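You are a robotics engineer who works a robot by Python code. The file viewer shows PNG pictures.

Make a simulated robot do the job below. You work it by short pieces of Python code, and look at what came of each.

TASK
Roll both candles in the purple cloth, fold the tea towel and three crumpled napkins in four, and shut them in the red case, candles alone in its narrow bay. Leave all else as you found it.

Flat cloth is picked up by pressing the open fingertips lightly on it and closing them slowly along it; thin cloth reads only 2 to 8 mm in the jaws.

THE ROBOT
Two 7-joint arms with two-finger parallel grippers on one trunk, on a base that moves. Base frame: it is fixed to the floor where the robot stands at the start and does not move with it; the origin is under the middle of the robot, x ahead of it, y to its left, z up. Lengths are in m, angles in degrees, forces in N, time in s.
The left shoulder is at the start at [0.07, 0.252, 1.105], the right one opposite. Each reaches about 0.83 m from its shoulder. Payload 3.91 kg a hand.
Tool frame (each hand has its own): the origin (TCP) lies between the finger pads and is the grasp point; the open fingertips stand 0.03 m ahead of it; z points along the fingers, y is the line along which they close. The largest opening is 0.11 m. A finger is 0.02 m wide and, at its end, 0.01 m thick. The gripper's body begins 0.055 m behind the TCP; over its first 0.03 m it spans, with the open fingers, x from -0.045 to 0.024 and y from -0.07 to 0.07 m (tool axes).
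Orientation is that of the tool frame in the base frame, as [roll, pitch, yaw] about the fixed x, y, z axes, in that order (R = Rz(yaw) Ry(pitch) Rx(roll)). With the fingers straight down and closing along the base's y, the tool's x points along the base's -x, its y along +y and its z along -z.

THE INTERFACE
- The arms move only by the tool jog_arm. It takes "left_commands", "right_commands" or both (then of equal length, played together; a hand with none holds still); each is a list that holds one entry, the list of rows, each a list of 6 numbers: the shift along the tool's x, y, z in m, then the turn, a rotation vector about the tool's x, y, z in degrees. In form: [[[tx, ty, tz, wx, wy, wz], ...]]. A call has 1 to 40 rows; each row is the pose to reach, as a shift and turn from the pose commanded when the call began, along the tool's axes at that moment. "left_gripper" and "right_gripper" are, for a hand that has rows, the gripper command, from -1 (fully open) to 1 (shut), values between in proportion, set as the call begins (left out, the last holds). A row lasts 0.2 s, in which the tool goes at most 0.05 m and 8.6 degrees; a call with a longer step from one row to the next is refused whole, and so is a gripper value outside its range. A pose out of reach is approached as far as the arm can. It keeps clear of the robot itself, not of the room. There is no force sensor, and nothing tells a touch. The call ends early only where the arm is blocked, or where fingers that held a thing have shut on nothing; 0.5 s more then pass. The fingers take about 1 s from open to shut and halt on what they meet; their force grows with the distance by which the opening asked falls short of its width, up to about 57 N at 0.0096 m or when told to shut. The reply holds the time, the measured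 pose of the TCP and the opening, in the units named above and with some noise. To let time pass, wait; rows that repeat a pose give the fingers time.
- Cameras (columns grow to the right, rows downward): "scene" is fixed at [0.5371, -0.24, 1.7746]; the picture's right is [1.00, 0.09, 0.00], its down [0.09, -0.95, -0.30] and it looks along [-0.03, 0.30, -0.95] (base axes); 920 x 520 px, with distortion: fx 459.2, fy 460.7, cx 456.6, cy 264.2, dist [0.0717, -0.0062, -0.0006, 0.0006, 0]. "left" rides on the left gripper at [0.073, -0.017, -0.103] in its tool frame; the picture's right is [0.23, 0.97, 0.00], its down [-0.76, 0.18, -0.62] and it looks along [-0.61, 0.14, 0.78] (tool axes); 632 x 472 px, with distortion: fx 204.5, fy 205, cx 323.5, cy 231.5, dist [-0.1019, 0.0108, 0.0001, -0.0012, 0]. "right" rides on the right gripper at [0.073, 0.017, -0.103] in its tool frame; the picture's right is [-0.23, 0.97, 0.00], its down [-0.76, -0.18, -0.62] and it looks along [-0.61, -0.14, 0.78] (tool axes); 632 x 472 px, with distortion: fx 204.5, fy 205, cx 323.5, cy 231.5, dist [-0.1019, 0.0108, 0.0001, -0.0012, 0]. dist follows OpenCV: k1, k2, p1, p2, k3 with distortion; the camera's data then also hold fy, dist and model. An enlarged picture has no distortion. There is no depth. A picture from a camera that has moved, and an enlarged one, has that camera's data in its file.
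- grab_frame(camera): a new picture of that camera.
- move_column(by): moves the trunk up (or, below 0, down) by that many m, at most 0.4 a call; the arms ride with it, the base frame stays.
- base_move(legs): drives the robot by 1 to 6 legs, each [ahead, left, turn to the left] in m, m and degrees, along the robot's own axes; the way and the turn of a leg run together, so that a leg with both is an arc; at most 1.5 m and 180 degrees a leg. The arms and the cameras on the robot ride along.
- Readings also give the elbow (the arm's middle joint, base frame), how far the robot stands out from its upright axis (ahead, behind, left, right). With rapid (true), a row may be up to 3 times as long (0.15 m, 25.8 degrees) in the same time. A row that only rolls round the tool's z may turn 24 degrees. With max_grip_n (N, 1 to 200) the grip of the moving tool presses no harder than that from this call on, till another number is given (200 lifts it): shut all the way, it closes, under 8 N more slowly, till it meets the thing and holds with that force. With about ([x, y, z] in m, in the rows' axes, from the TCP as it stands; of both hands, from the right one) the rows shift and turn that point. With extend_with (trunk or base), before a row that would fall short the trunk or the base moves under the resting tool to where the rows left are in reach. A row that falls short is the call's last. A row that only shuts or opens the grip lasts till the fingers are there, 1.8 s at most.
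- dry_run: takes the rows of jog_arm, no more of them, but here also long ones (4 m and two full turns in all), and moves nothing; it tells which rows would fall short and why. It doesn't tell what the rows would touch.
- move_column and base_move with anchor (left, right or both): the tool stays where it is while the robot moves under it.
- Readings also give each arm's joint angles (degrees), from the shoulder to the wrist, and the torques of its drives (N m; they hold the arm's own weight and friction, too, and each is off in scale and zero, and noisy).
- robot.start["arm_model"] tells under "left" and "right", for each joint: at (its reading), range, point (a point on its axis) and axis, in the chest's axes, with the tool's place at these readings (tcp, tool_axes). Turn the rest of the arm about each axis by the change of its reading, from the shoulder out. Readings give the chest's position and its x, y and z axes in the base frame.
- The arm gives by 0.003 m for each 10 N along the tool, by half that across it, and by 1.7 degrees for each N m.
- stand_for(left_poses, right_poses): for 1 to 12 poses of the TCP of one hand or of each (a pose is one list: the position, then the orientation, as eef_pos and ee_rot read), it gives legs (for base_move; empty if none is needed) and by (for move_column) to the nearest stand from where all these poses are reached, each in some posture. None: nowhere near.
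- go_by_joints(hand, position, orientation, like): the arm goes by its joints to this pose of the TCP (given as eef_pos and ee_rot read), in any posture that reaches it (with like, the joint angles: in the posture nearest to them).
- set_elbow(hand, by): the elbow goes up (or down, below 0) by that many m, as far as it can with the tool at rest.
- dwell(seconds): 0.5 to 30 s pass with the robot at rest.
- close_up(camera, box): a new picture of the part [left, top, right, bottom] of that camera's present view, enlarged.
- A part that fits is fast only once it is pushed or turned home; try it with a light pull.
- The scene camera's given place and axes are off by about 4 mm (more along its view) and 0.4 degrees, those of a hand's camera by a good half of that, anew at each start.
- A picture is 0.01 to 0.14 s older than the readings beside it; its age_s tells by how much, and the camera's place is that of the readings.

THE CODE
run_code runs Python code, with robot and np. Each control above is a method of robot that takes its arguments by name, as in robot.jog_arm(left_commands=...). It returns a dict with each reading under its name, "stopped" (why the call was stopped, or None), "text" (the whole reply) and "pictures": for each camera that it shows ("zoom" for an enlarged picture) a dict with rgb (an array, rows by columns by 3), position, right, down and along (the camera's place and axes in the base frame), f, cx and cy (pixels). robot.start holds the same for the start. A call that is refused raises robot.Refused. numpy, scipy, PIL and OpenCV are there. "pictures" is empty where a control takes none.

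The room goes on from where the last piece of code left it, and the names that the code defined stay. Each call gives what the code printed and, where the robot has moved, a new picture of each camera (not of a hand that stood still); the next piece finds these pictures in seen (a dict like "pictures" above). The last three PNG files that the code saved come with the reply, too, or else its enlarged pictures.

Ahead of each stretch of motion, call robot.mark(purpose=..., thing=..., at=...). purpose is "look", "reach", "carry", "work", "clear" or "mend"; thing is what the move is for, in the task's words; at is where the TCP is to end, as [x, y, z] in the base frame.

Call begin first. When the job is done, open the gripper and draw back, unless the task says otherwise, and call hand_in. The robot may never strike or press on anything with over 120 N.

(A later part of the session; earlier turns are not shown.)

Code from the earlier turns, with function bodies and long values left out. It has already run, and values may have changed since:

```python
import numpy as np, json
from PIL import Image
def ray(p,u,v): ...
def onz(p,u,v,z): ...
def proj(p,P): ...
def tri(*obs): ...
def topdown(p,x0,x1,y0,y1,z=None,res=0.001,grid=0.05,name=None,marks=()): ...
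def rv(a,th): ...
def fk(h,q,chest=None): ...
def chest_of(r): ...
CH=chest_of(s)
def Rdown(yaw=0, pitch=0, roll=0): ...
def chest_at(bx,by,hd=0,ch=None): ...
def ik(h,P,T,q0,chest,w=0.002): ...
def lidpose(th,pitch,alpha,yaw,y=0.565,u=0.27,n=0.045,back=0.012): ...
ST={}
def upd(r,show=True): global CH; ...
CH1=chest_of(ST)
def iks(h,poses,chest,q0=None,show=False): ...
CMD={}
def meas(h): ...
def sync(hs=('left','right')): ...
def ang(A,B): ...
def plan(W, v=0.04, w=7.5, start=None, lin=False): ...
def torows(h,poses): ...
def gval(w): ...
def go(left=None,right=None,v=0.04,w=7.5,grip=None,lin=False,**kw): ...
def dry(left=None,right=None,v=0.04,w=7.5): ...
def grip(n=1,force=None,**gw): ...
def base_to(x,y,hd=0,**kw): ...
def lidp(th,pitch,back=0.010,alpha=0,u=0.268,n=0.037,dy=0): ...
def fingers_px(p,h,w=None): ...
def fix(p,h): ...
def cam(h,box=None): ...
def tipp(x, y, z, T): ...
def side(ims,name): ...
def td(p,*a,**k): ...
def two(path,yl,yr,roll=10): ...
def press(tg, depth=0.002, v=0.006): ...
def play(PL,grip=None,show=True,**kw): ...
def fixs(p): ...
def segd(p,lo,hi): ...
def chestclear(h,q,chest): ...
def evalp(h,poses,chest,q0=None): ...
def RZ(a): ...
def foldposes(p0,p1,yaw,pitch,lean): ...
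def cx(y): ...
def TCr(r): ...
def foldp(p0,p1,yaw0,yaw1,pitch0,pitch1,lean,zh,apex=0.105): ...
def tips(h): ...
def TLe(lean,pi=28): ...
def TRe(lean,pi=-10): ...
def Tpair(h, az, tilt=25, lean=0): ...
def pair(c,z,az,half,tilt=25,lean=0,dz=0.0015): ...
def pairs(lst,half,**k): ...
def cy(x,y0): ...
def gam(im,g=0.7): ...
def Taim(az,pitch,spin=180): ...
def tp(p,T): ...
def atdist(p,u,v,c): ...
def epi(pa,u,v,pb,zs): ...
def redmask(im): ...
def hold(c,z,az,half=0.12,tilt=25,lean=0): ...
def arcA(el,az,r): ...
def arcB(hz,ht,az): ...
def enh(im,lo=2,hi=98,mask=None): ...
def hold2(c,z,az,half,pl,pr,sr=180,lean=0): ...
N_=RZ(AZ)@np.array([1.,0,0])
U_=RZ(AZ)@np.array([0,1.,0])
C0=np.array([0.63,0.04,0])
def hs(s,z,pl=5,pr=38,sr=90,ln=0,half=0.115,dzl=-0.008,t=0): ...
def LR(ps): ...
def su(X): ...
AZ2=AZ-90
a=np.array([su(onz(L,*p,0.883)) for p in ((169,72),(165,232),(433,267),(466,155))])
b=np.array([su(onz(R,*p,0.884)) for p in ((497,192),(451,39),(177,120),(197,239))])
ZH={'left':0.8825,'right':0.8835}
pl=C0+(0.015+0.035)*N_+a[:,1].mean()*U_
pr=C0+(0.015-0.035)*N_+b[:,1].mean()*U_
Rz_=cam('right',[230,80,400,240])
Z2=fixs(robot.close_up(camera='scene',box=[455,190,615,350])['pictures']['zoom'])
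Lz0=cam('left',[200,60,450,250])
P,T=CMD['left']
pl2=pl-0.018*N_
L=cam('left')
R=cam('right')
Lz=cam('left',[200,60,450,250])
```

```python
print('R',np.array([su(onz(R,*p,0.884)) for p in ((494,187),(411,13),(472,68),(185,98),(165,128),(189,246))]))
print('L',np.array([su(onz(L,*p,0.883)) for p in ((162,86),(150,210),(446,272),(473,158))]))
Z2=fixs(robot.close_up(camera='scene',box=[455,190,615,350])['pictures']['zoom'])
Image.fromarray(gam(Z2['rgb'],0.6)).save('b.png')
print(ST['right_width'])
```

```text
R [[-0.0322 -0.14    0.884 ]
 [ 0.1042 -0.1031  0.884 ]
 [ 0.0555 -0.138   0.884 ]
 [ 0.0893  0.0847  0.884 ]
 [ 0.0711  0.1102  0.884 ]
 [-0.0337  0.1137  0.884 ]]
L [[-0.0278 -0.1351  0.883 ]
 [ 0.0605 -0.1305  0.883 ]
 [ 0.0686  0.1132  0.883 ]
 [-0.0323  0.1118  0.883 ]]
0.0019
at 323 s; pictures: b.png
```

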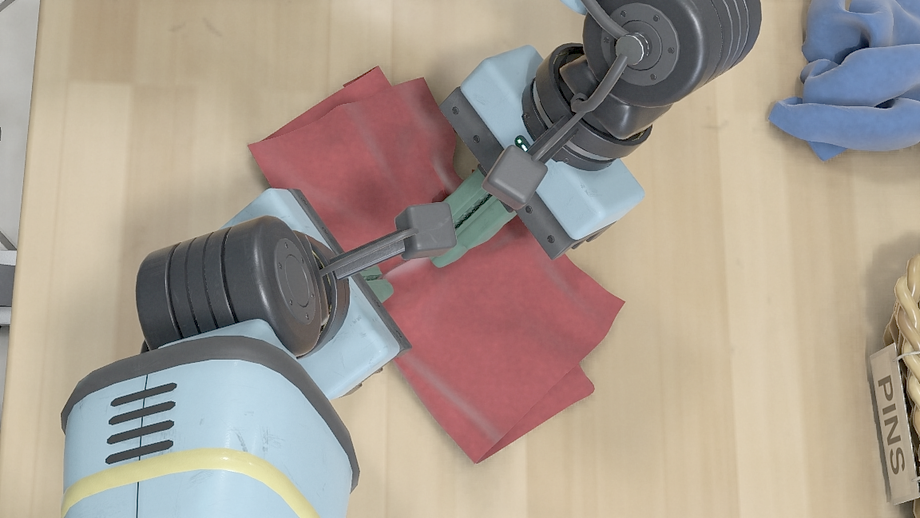

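```python
robot.mark(purpose='work',thing='red napkin, second fold',at=(CMD['left'][0]+[0,0,0.17]).round(3).tolist())
Pl,Tl=CMD['left'];Pr,Tr=CMD['right']
go(left=[(Pl+[0,0,0.07],Tl)],right=[(Pr+[0,0,0.07],Tr)],v=0.02,grip={'left':0,'right':0},max_grip_n=40)
L=cam('left');R=cam('right')
side([gam(L['rgb'],0.7),gam(R['rgb'],0.7)],'c.png')
Z2=fixs(robot.close_up(camera='scene',box=[455,190,615,350])['pictures']['zoom'])
Image.fromarray(gam(Z2['rgb'],0.6)).save('b.png')
```

```text
left at [0.672  0.0616 0.9795] err [-0.0006 -0.0002  0.0005] 0.6 deg w 0.0022 q [ 89.   2. -80.  56. -77.  89. -89.] rows 5
right at [0.6089 0.0078 0.984 ] err [-0.0012 -0.0009  0.0015] 0.4 deg w 0.0016 q [ 117.   40. -122.  128. -127.   48.   65.] rows 5
at 324 s; pictures: scene, right, left, c.png, b.png
```

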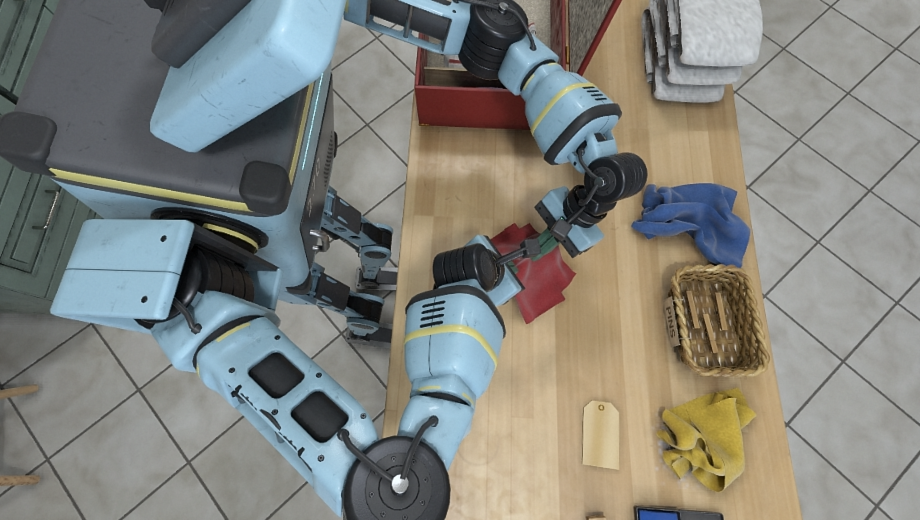

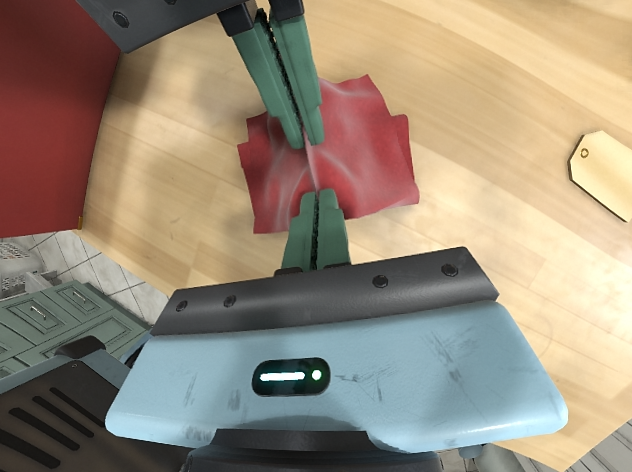

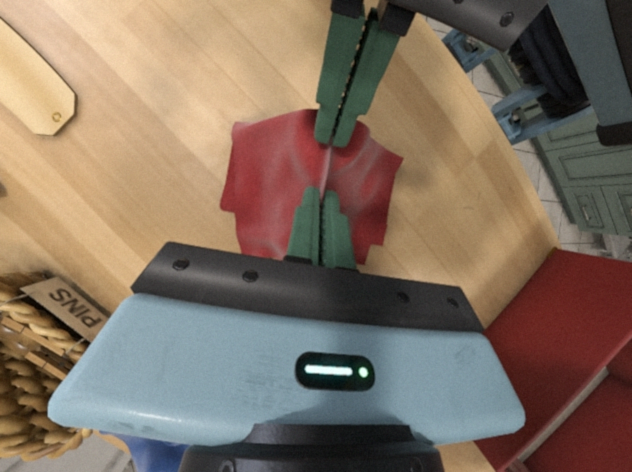

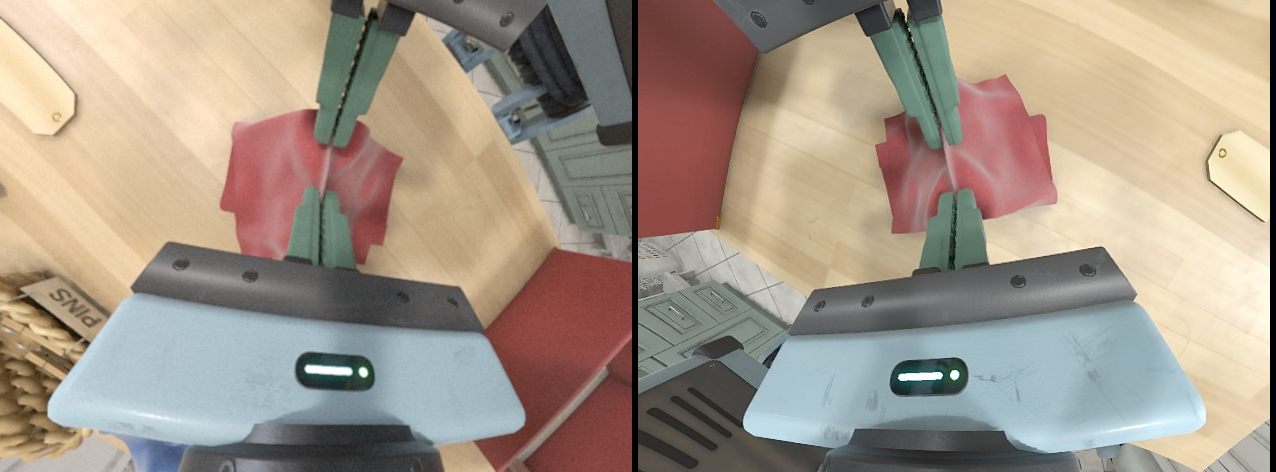

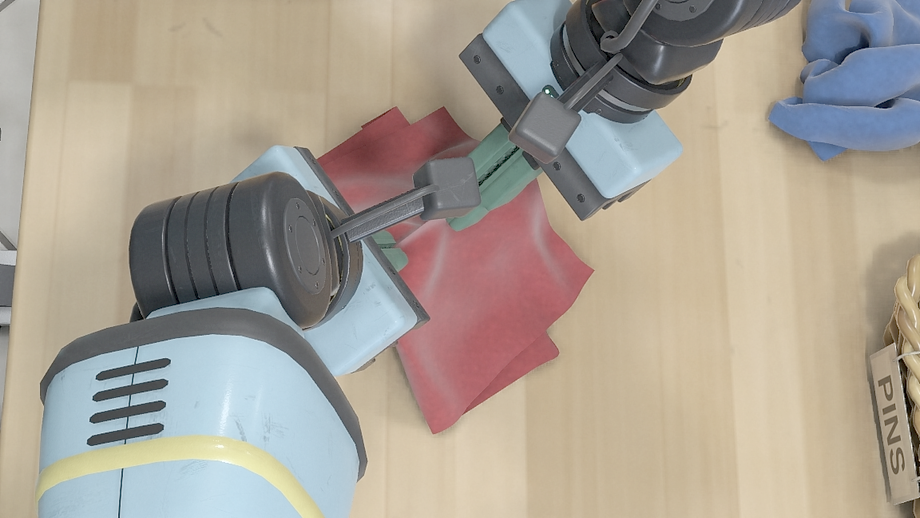

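```python
tl,tr=[CMD[h][0]+0.03*CMD[h][1][:,2] for h in ('left','right')]
CM=(tl+tr)/2;REL={h:(CMD[h][0]-CM,CMD[h][1]) for h in ('left','right')};AZR=AZ2
print(CM,np.linalg.norm(tl-tr))
def rig(c,az,lean=0):
    # the pair as one rigid thing: c = middle between the tips; az = closing direction; lean>0: tips toward +az
    Q=RZ(az)@rv([0,1,0],-np.radians(lean))@RZ(-AZR)
    return tuple((np.array(c)+Q@REL[h][0],Q@REL[h][1]) for h in ('left','right'))
W=[rig((CM[0],CM[1],1.03),AZ2),rig((0.62,0.09,1.11),-28),rig((0.60,0.16,1.175),2)]
for h,i in (('left',0),('right',1)): print(iks(h,[p[i] for p in W],CH,show=True))
ch2=chest_at(0.14,0.45,0,ch=CH1)
W2=[rig((0.547,0.495,1.175),2),rig((0.47,0.57,1.15),2),rig((0.465,0.57,1.04),2),rig((0.52,0.572,1.02),2),rig((0.62,0.576,0.925),2,15)]
for h,i in (('left',0),('right',1)): print(iks(h,[p[i] for p in W2],ch2,q0=iks(h,[p[i] for p in W],CH)[1],show=True))
robot.mark(purpose='carry',thing='red napkin',at=W2[-1][0][0].round(3).tolist())
if dry(**LR(W)): go(**LR(W),v=0.03,w=6,max_grip_n=40)
L=cam('left');R=cam('right')
side([gam(L['rgb'],0.7),gam(R['rgb'],0.7)],'c.png')
Z2=fixs(robot.close_up(camera='scene',box=[440,90,620,270])['pictures']['zoom'])
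Image.fromarray(gam(Z2['rgb'],0.6)).save('b.png')
```

```text
[0.6413 0.0353 0.9547] 0.052226819020499415
    [0.673 0.062 1.054] e 0.000 a 0 [ 95.   3. -77.  59. -73.  94. -84.] elbow [0.55 0.36 1.19]
    [0.638 0.127 1.134] e 0.000 a 0 [ 99.  22. -72.  90. -71.  86. -49.] elbow [0.54 0.47 1.22]
    [0.597 0.201 1.199] e 0.000 a 0 [105.  40. -68. 113. -73.  81. -12.] elbow [0.49 0.56 1.25]
(array([0.    , 0.0068]), array([105.0474,  40.2757, -68.0788, 112.9084, -73.0848,  81.1928, -12.4985]))
    [0.61  0.009 1.058] e 0.000 a 0 [ 127.   41. -118.  129. -111.   51.   58.] elbow [ 0.47 -0.33  1.33]
    [0.602 0.053 1.138] e 0.000 a 0 [ 128.   40. -104.  122.  -84.   53.   21.] elbow [ 0.47 -0.32  1.34]
    [0.603 0.119 1.203] e 0.000 a 0 [122.  28. -89. 104. -64.  66. -17.] elbow [ 0.51 -0.27  1.33]
(array([0.   , 0.011]), array([122.1287,  28.4751, -89.3313, 104.3291, -63.6023,  66.1654, -16.776 ]))
    [0.544 0.536 1.199] e 0.000 a 0 [104.  41. -68. 113. -73.  81. -13.] elbow [0.44 0.9  1.25]
    [0.467 0.611 1.174] e 0.000 a 0 [101.  60. -65. 132. -68.  78. -14.] elbow [0.35 0.98 1.24]
    [0.462 0.611 1.064] e 0.000 a 0 [ 88.  63. -74. 137. -85.  68. -17.] elbow [0.34 0.99 1.2 ]
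    [0.517 0.613 1.044] e 0.000 a 0 [ 86.  59. -75. 125. -85.  68. -25.] elbow [0.36 0.97 1.19]
    [0.611 0.617 0.948] e 0.000 a 0 [  78.   52.  -81.  109. -103.   52.  -38.] elbow [0.37 0.95 1.14]
(array([0.   , 0.003]), array([  77.9566,   52.496 ,  -80.556 ,  109.2308, -102.7106,   51.9541,  -37.791 ]))
    [0.55  0.454 1.203] e 0.000 a 0 [122.  28. -90. 104. -64.  66. -16.] elbow [0.46 0.07 1.33]
    [0.473 0.529 1.178] e 0.000 a 0 [124.  18. -92. 113. -71.  57.   3.] elbow [0.47 0.13 1.35]
    [0.468 0.529 1.068] e 0.000 a 0 [ 115.   16. -102.  117.  -88.   48.    9.] elbow [0.49 0.13 1.3 ]
    [0.523 0.531 1.048] e 0.000 a 0 [ 111.   16. -102.  106.  -84.   49.   -4.] elbow [0.49 0.14 1.27]
    [0.616 0.535 0.952] e 0.000 a 0 [ 102.   11. -110.   91. -103.   38.   -9.] elbow [0.5  0.16 1.22]
(array([0.    , 0.0048]), array([ 101.9205,   11.3951, -109.9383,   90.8058, -102.5518,   37.6701,   -9.4148]))
dry 10 rows: every row is in reach
left at [0.5979 0.201  1.1993] err [0.001  0.0001 0.0001] 0.5 deg w 0.0024 q [106.  41. -69. 113. -72.  80. -13.] rows 13
right at [0.6019 0.1187 1.2049] err [-0.0012 -0.0004  0.0022] 0.8 deg w 0.0016 q [128.  28. -96. 104. -58.  61. -20.] rows 13
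at 328 s; pictures: scene, right, left, c.png, b.png
```

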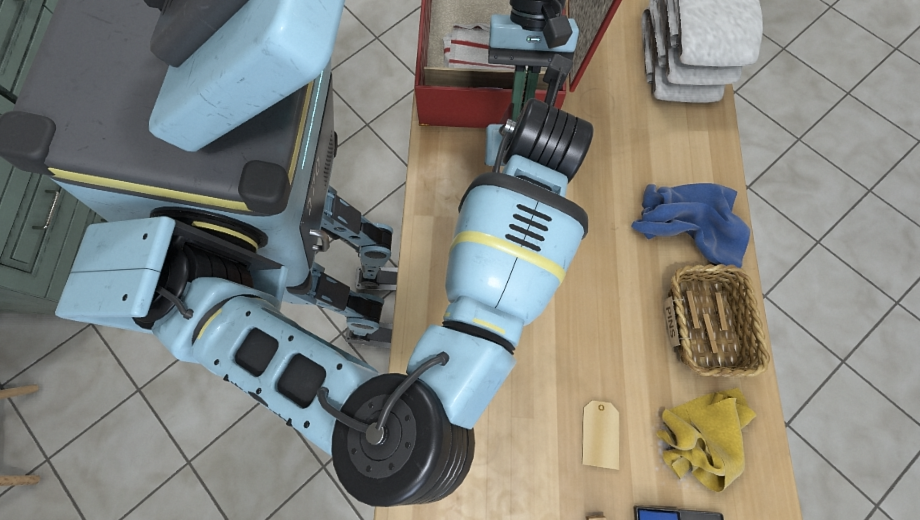

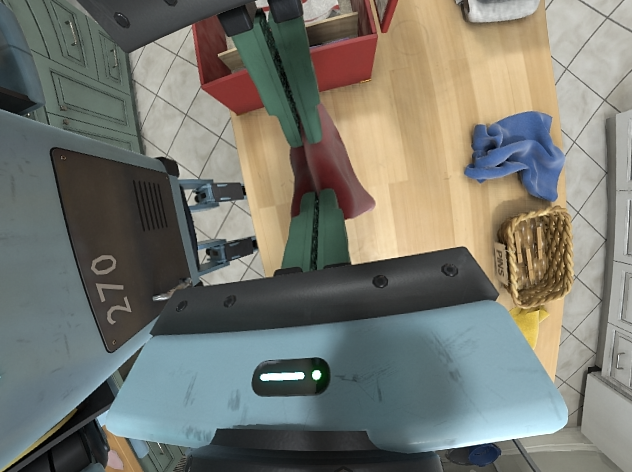

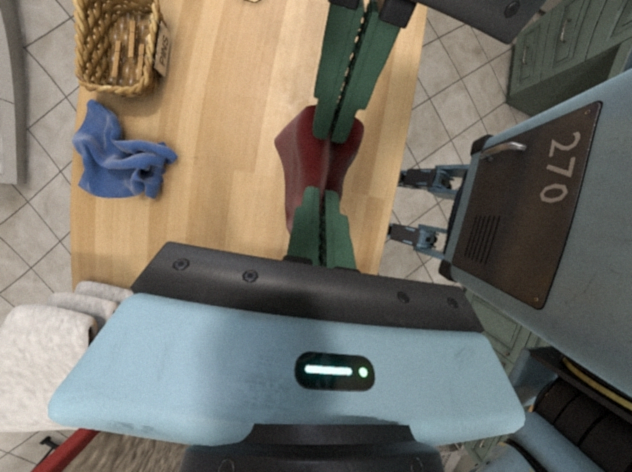

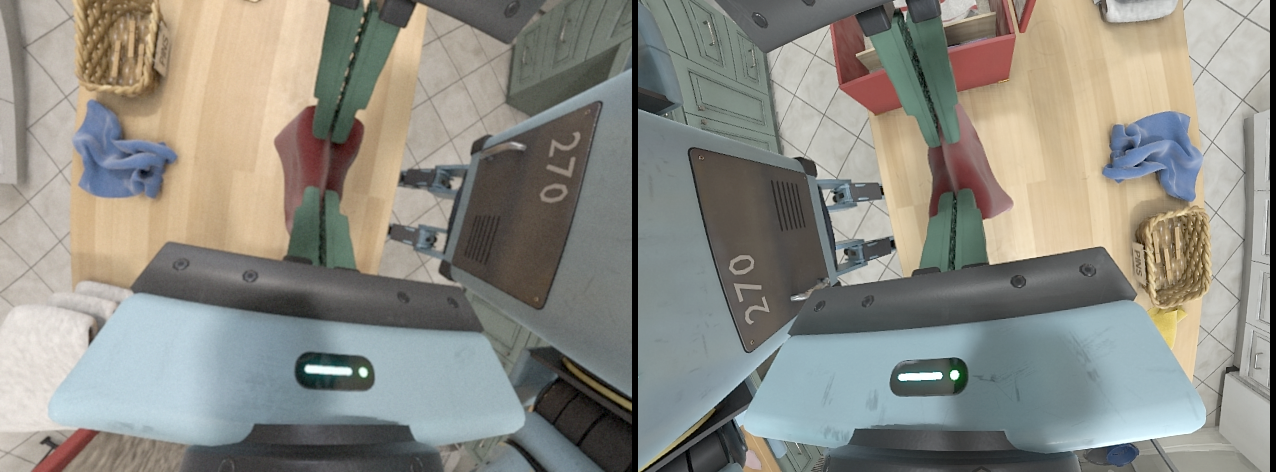

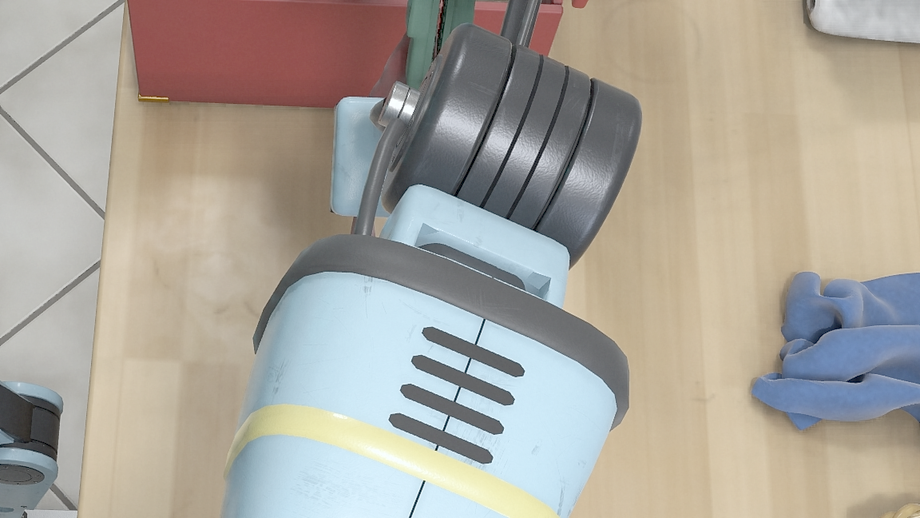

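```python
Lz=cam('left',[235,80,405,250]);Rz_=cam('right',[240,85,410,255])
side([gam(Lz['rgb'],0.55),gam(Rz_['rgb'],0.55)],'a.png')
c=(tips('left')+tips('right'))/2
for a,b in (((275,142),(375,205)),((306,107),(346,218)),((363,122),(293,216))):
    X,e=tri((L,*a),(R,*b));print((X-c).round(3),e)
base_to(0.14,0.45)
L=cam('left');R=cam('right')
side([gam(L['rgb'],0.7),gam(R['rgb'],0.7)],'c.png')
```

```text
[ 0.059 -0.039 -0.139] [0.0009, 0.0009]
[ 0.021 -0.04  -0.012] [0.0029, 0.0029]
[-0.018 -0.032  0.01 ] [0.0013, 0.0013]
t 331.2 stopped None base [0.1392, 0.4485, -0.4] chest [0.1436, 0.4507, 1.2393] bow 13.6
  left [0.5432, 0.5316, 1.1993] [179.5, -30.3, -88.0] w 0.0024 q [105.8, 40.6, -69.4, 112.5, -72.2, 80.3, -13.1]
  right [0.5472, 0.4493, 1.2049] [-179.8, -30.5, 92.1] w 0.0016 q [127.6, 28.5, -96.2, 104.4, -57.9, 61.3, -20.3]
at 332 s; pictures: scene, right, left, a.png, c.png
```

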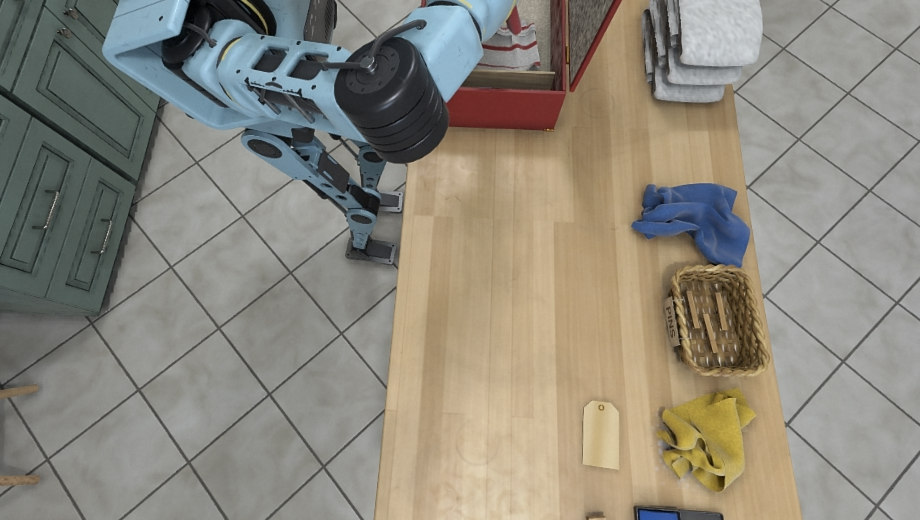

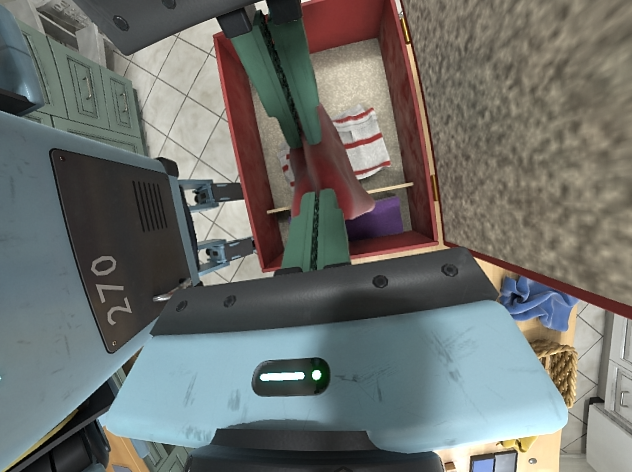

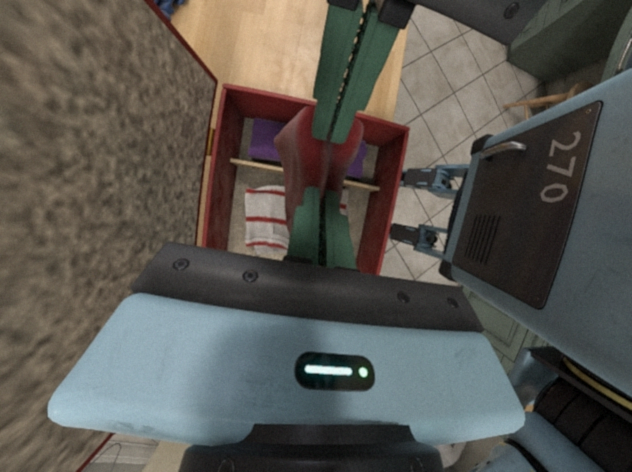

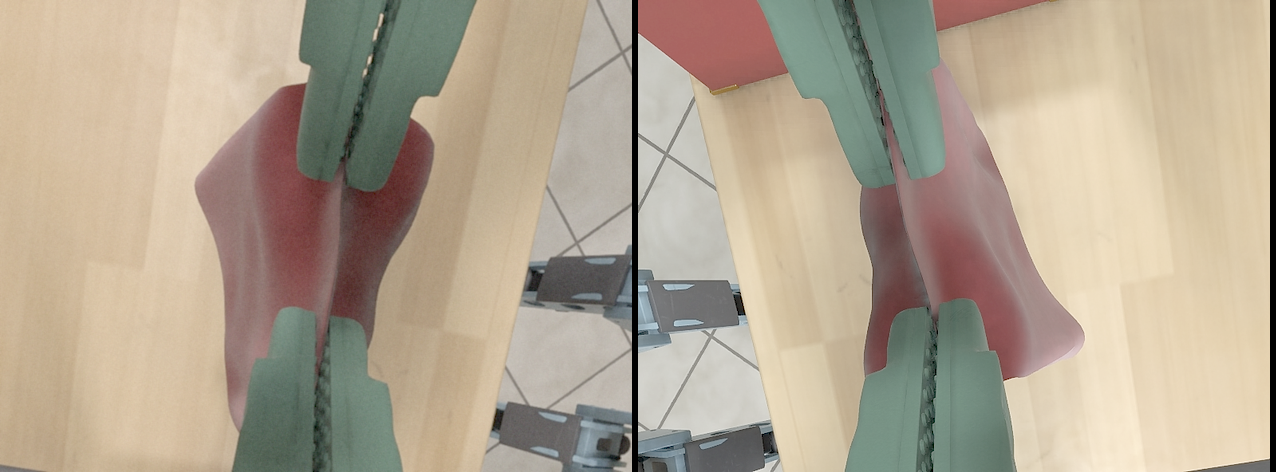

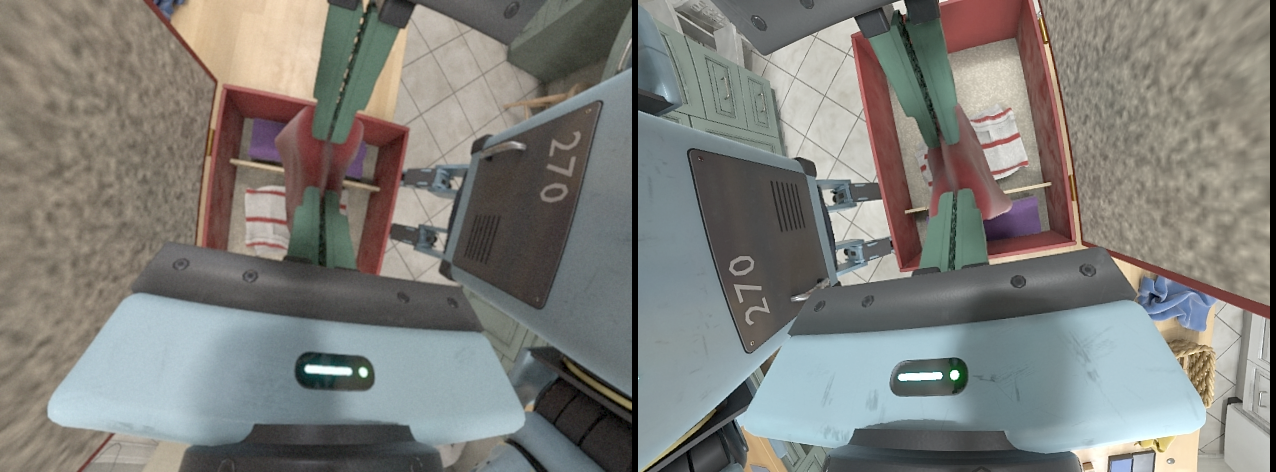

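```python
Rz_=cam('right',[290,85,420,200]);Lz=cam('left',[215,160,345,270])
Z=fixs(robot.close_up(camera='scene',box=[465,0,585,90])['pictures']['zoom'])
side([gam(Lz['rgb'],0.7),gam(Rz_['rgb'],0.8)],'a.png');Image.fromarray(gam(Z['rgb'],0.8)).save('b.png')
print(Lz['rgb'].shape,Rz_['rgb'].shape)
```

```text
(472, 632, 3) (472, 632, 3)
at 333 s; pictures: a.png, b.png
```

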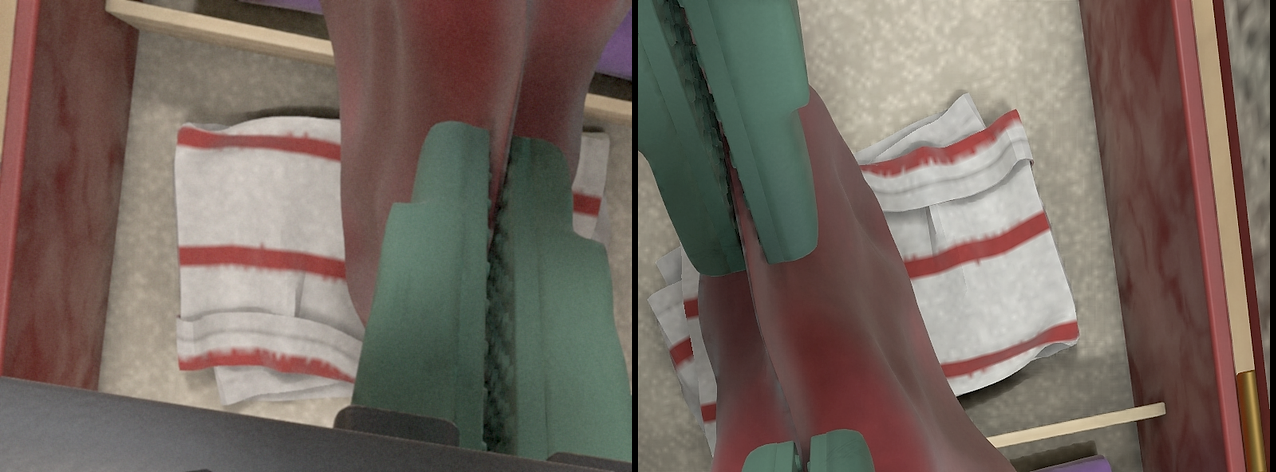

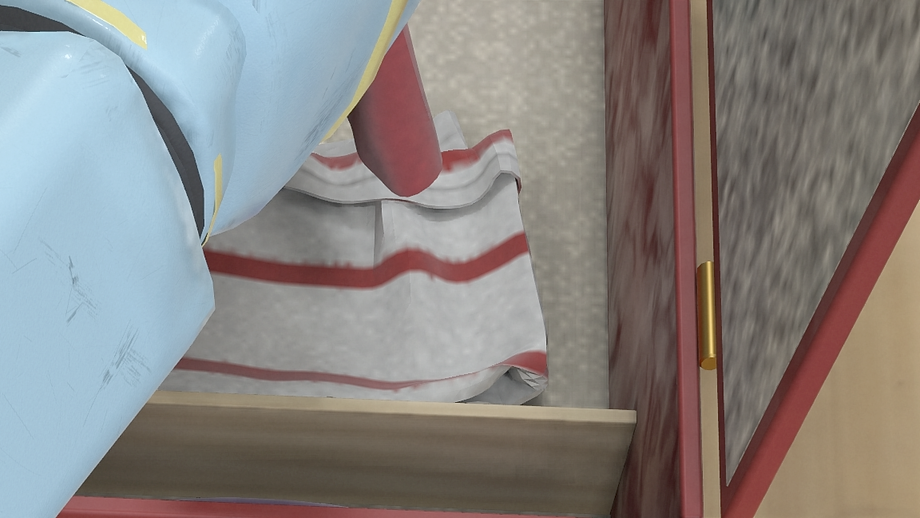

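```python
for nm,l,r,z in (('stripe mid end',(180,256),(409,219),(527,243)),('corner left',(180,368),(379,110),(511,130)),('mark hem',(298,316),(293,207),(380,204)),('mark low',(302,272),(297,253),(377,264)),('stripe right end',(178,138),(438,330),(546,362))):
    X,e=tri((Lz,*l),(Rz_,*r),(Z,*z));print(nm,X.round(4),e)
print('napkin corner',tri((Z,410,195),(R,375,205),(L,275,142)),(tips('left')+tips('right'))/2)
def yy(x,y0=0.552): return y0+(x-0.55)*np.tan(np.radians(2.5))
A1=[rig((0.47,0.54,1.15),2.5),rig((0.447,yy(0.447),1.045),2.5)]
A2=[rig((0.50,yy(0.50),1.022),2.5,-5),rig((0.555,yy(0.555),1.005),2.5,0),rig((0.60,yy(0.60),0.965),2.5,8),rig((0.63,yy(0.63),0.925),2.5,15)]
dry(**LR(A1+A2))
```

```text
stripe mid end [0.6519 0.579  0.9061] [0.001, 0.0013, 0.0003]
corner left [0.6431 0.6331 0.9067] [0.0017, 0.0018, 0.0003]
mark hem [0.594  0.5975 0.9012] [0.0021, 0.0024, 0.0004]
mark low [0.5952 0.5768 0.8922] [0.0012, 0.0015, 0.0005]
stripe right end [0.6613 0.5235 0.9056] [0.0008, 0.0008, 0.0002]
napkin corner (array([0.5992, 0.4522, 1.0578]), [0.0052, 0.0028, 0.0037]) [0.545  0.4905 1.1762]
dry 12 rows: every row is in reach
at 333 s; pictures: scene
```

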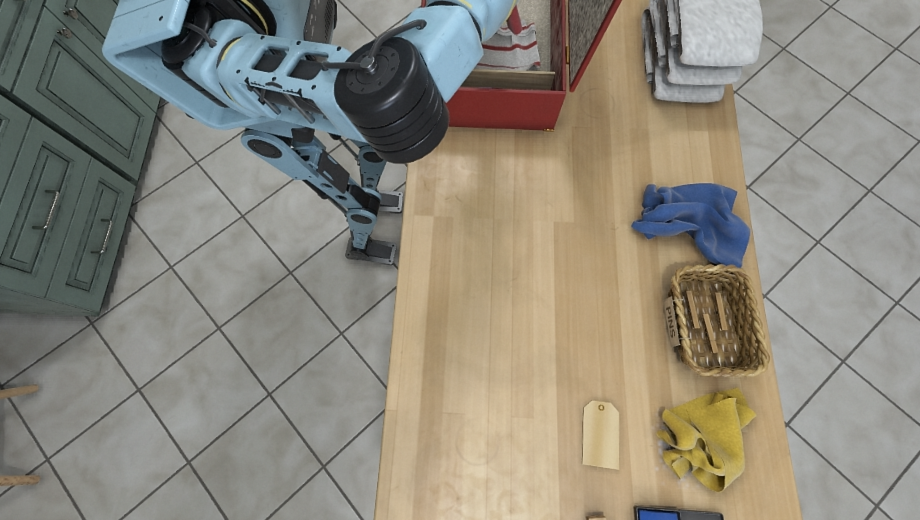

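```python
def yy(x,y0=0.548): return y0+(x-0.55)*np.tan(np.radians(2.5))
A1=[rig((0.485,0.535,1.155),2.5),rig((0.47,yy(0.47),1.09),2.5),rig((0.447,yy(0.447),1.022),2.5,-3)]
A2=[rig((0.50,yy(0.50),1.008),2.5,-5),rig((0.56,yy(0.56),0.998),2.5,-3)]
A3=[rig((0.605,yy(0.605),0.962),2.5,6),rig((0.635,yy(0.635),0.922),2.5,15)]
if dry(**LR(A1+A2+A3)):
    go(**LR(A1),v=0.03,max_grip_n=40,show=False)
    go(**LR(A2),v=0.022,max_grip_n=40)
L=cam('left');R=cam('right')
Lz=cam('left',[215,60,465,270]);Rz_=cam('right',[170,60,420,270])
side([gam(Lz['rgb'],0.6),gam(Rz_['rgb'],0.6)],'a.png')
```

```text
dry 12 rows: every row is in reach
left at [0.5584 0.5881 1.0221] err [ 0.0006 -0.0013 -0.0002] 0.3 deg w 0.0024 q [ 87.  51. -78. 114. -84.  68. -28.] rows 6
right at [0.5654 0.5065 1.0257] err [ 0.0005 -0.0011  0.0001] 0.2 deg w 0.0016 q [ 112.   16. -107.   97.  -71.   47.  -20.] rows 6
at 337 s; pictures: scene, right, left, a.png
```

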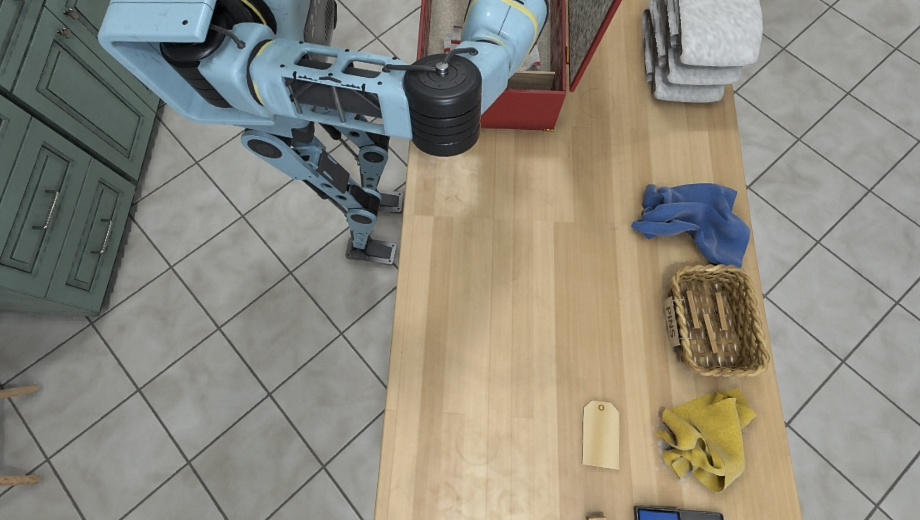

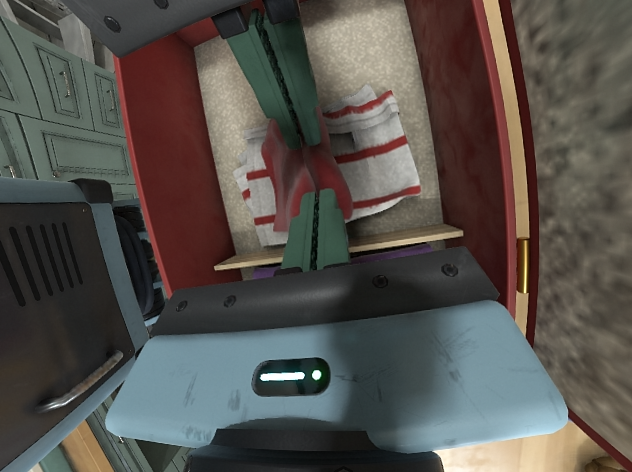

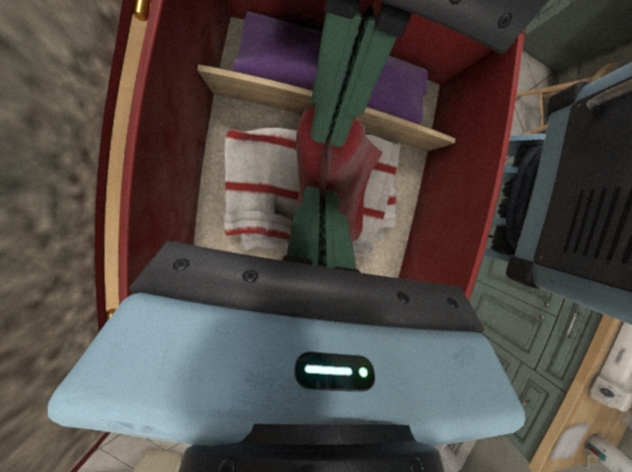

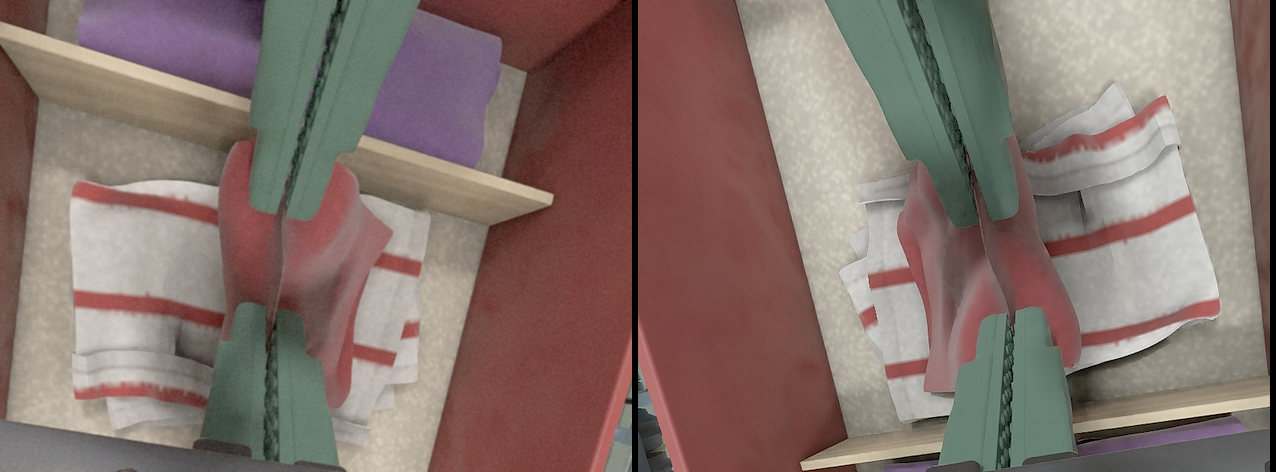

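```python
print(tri((Lz,392,232),(Rz_,285,391)),tri((Lz,342,407),(Rz_,259,226)))
print(onz(Lz,392,232,0.9),onz(Rz_,285,391,0.9),onz(Lz,342,407,0.9),onz(Rz_,259,226,0.9))
```

```text
(array([0.4815, 0.4961, 0.9074]), [0.0018, 0.0018]) (array([0.4661, 0.6115, 0.8639]), [0.0018, 0.0018])
[0.4803 0.4942 0.9   ] [0.4762 0.4948 0.9   ] [0.4824 0.6072 0.9   ] [0.4802 0.6    0.9   ]
at 337 s; pictures: none, as the robot has not moved
```

```python
A3=[rig((0.60,yy(0.60),0.962),2.5,8),rig((0.622,yy(0.622),0.919),2.5,20)]
A4=[rig((0.636,yy(0.636),0.925),2.5,20),rig((0.636,yy(0.636),0.965),2.5,16),rig((0.60,yy(0.60),1.04),2.5,5)]
if dry(**LR(A3+A4)):
    go(**LR(A3),v=0.02,max_grip_n=40)
    Lz0=cam('left',[215,60,465,270])
    robot.mark(purpose='clear',thing='red napkin',at=A4[-1][0][0].round(3).tolist())
    grip(left=0.018,right=0.018,force=200)
    go(**LR(A4),v=[0.012,0.025,0.04])
Lz=cam('left',[215,60,465,270]);Rz_=cam('right',[170,60,420,270])
side([gam(Lz['rgb'],0.6),gam(Rz_['rgb'],0.6)],'a.png');Image.fromarray(gam(Lz0['rgb'],0.6)).save('b.png')
```

```text
dry 8 rows: every row is in reach
left at [0.6108 0.5905 0.9413] err [ 0.0005 -0.0012  0.0001] 0.3 deg w 0.0024 q [  77.   50.  -82.  111. -113.   49.  -30.] rows 6
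right at [0.6164 0.5081 0.9457] err [ 0.0005 -0.0017  0.0001] 0.3 deg w 0.0019 q [ 109.   12. -121.   95. -110.   28.    1.] rows 6
left at [0.6109 0.5905 0.9417] err [ 0.0006 -0.0012  0.0005] 0.2 deg w 0.0184 q [  77.   50.  -82.  111. -113.   49.  -30.] rows 1
right at [0.6167 0.5084 0.9459] err [ 0.0008 -0.0014  0.0003] 0.3 deg w 0.0178 q [ 109.   12. -121.   95. -110.   28.    1.] rows 1
left at [0.5947 0.5896 1.064 ] err [ 0.0003 -0.0014  0.    ] 0.3 deg w 0.0184 q [ 92.  50. -76. 111. -86.  69. -29.] rows 6
right at [0.6013 0.5079 1.0676] err [ 0.0002 -0.0013 -0.0002] 0.2 deg w 0.0178 q [ 118.   16. -108.   94.  -71.   45.  -23.] rows 6
at 341 s; pictures: scene, right, left, a.png, b.png
```

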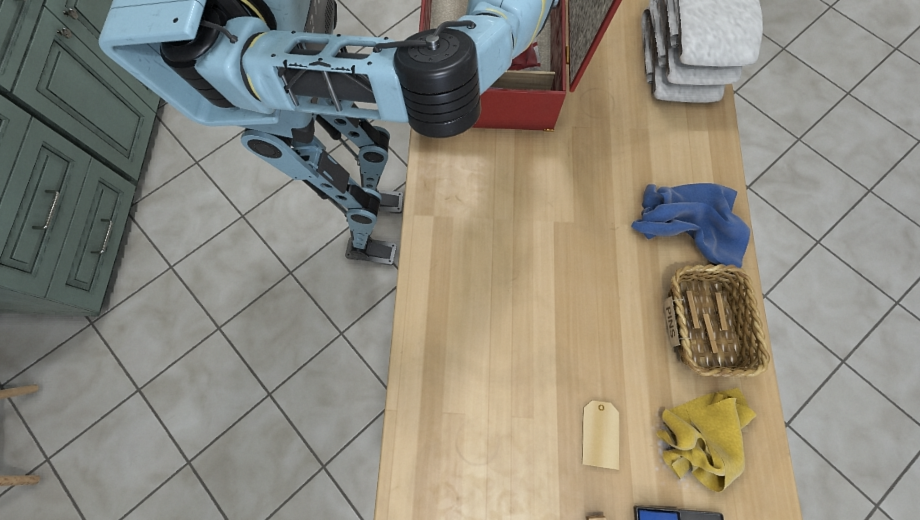

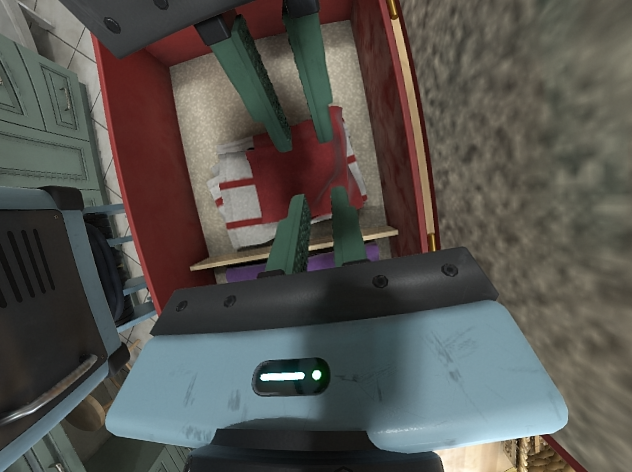

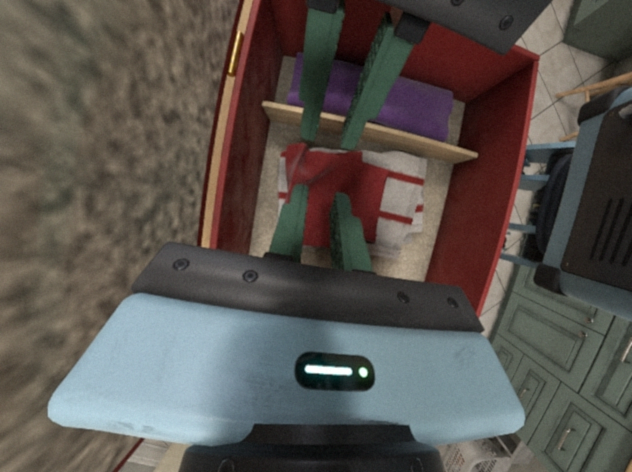

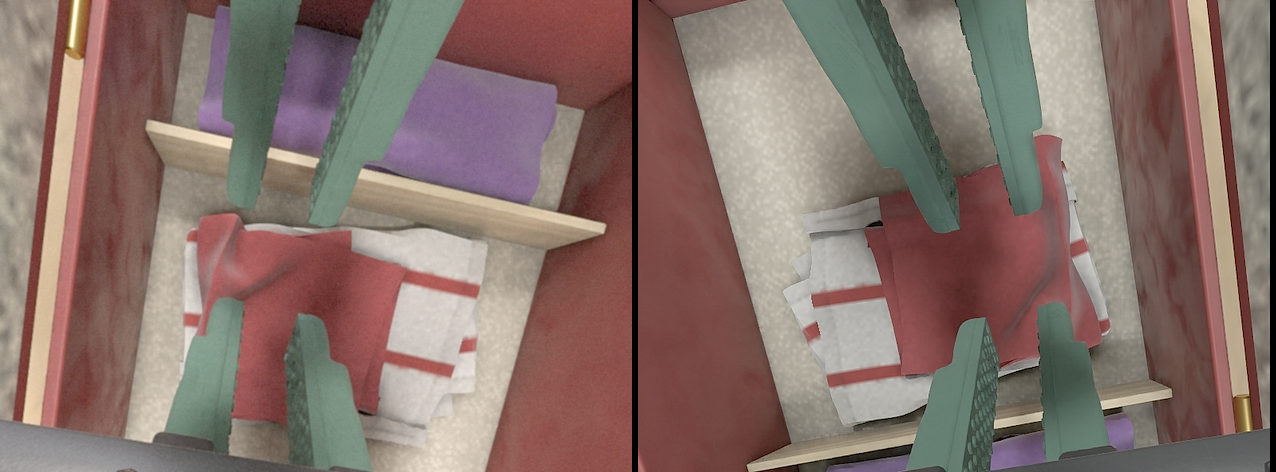

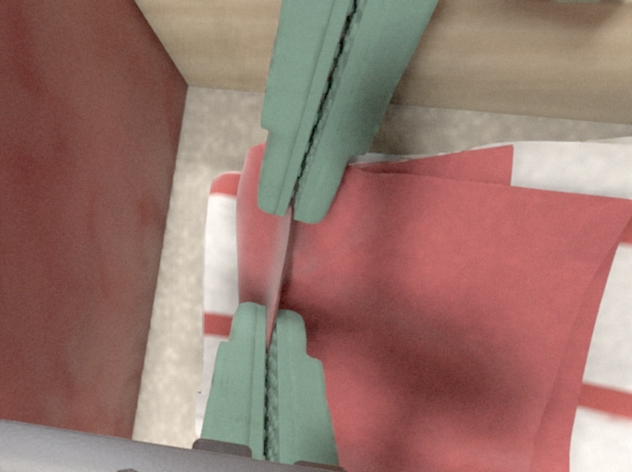

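```python
Zb=fixs(robot.close_up(camera='scene',box=[615,172,765,272])['pictures']['zoom'])
Zy=fixs(robot.close_up(camera='scene',box=[635,382,785,500])['pictures']['zoom'])
Image.fromarray(gam(Zb['rgb'],0.65)).save('a.png');Image.fromarray(gam(Zy['rgb'],0.9)).save('b.png')
Image.fromarray(gam(td(Zb,0.84,1.12,0.05,0.30,z=0.89,res=0.0004),0.65)).save('c.png')
```

```text
at 341 s; pictures: a.png, b.png, c.png
```

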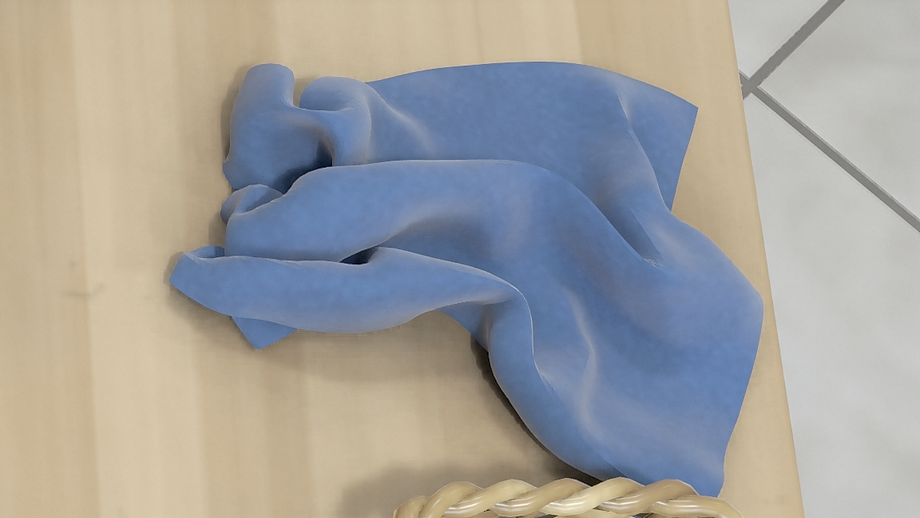

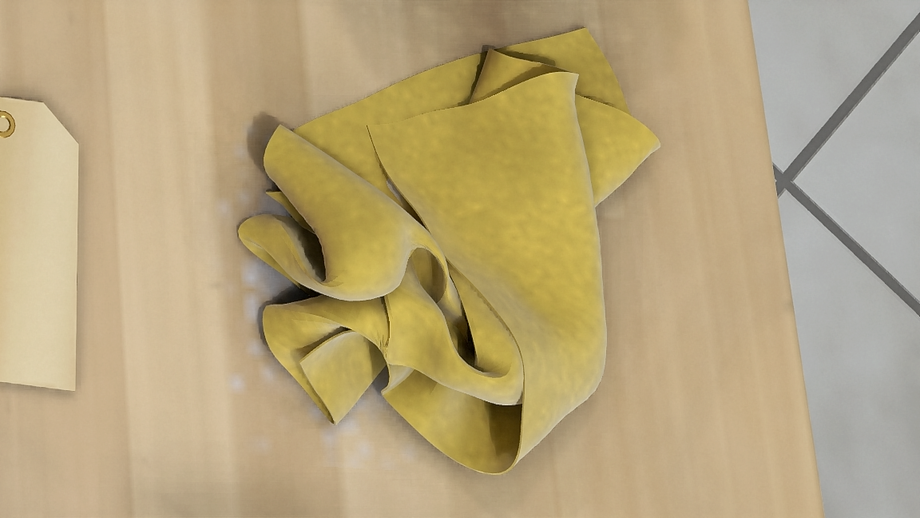

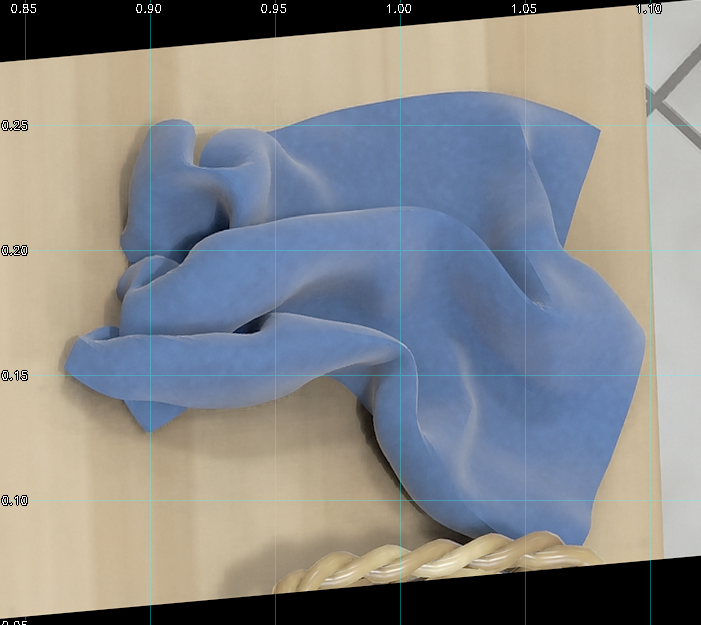

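```python
WL=[tp((0.55,0.61,1.10),Taim(-85,32)),tp((0.54,0.63,1.14),Taim(-75,45))]
WR=[tp((0.57,0.49,1.10),Taim(70,30)),tp((0.57,0.40,1.13),Taim(25,30))]
robot.mark(purpose='clear',thing='red napkin',at=WR[-1][0].round(3).tolist())
if dry(left=WL,right=WR): go(left=WL,right=WR,w=8.4,grip={'left':0.03,'right':0.06},max_grip_n=200)
Lz=cam('left',[230,30,480,220]);L=cam('left')
Z=fixs(robot.close_up(camera='scene',box=[415,0,585,100])['pictures']['zoom'])
Image.fromarray(gam(td(L,0.40,0.72,0.44,0.80,z=0.91,res=0.0005),0.6)).save('a.png');Image.fromarray(gam(Z['rgb'],0.8)).save('b.png')
ch3=chest_at(0.21,0.10,0,ch=CH1)
for az,p in ((10,30),(0,35),(0,25)):
    print(az,p,evalp('right',[tp((0.65,0.05,1.12),Taim(25,30)),tp((0.89,0.15,0.96),Taim(az,p)),tp((0.92,0.155,0.885),Taim(az,p))],ch3))
```

```text
dry 10 rows: every row is in reach
left at [0.5352 0.6493 1.1614] err [ 0.0007 -0.0012  0.0002] 0.1 deg w 0.0302 q [ 92.  70. -65. 125. -69.  62. -23.] rows 9
right at [0.5572 0.3912 1.1566] err [ 0.0008 -0.0025  0.0006] 0.1 deg w 0.0599 q [ 148.   25. -121.  124.  -91.   50.   73.] rows 9
10 30 (np.float64(0.02), np.float64(0.007), 10, 122, -20, 49)
0 35 (np.float64(0.016), np.float64(0.006), 13, 122, -20, 49)
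0 25 (np.float64(0.037), np.float64(0.006), 11, 122, -20, 59)
at 344 s; pictures: scene, right, left, a.png, b.png
```

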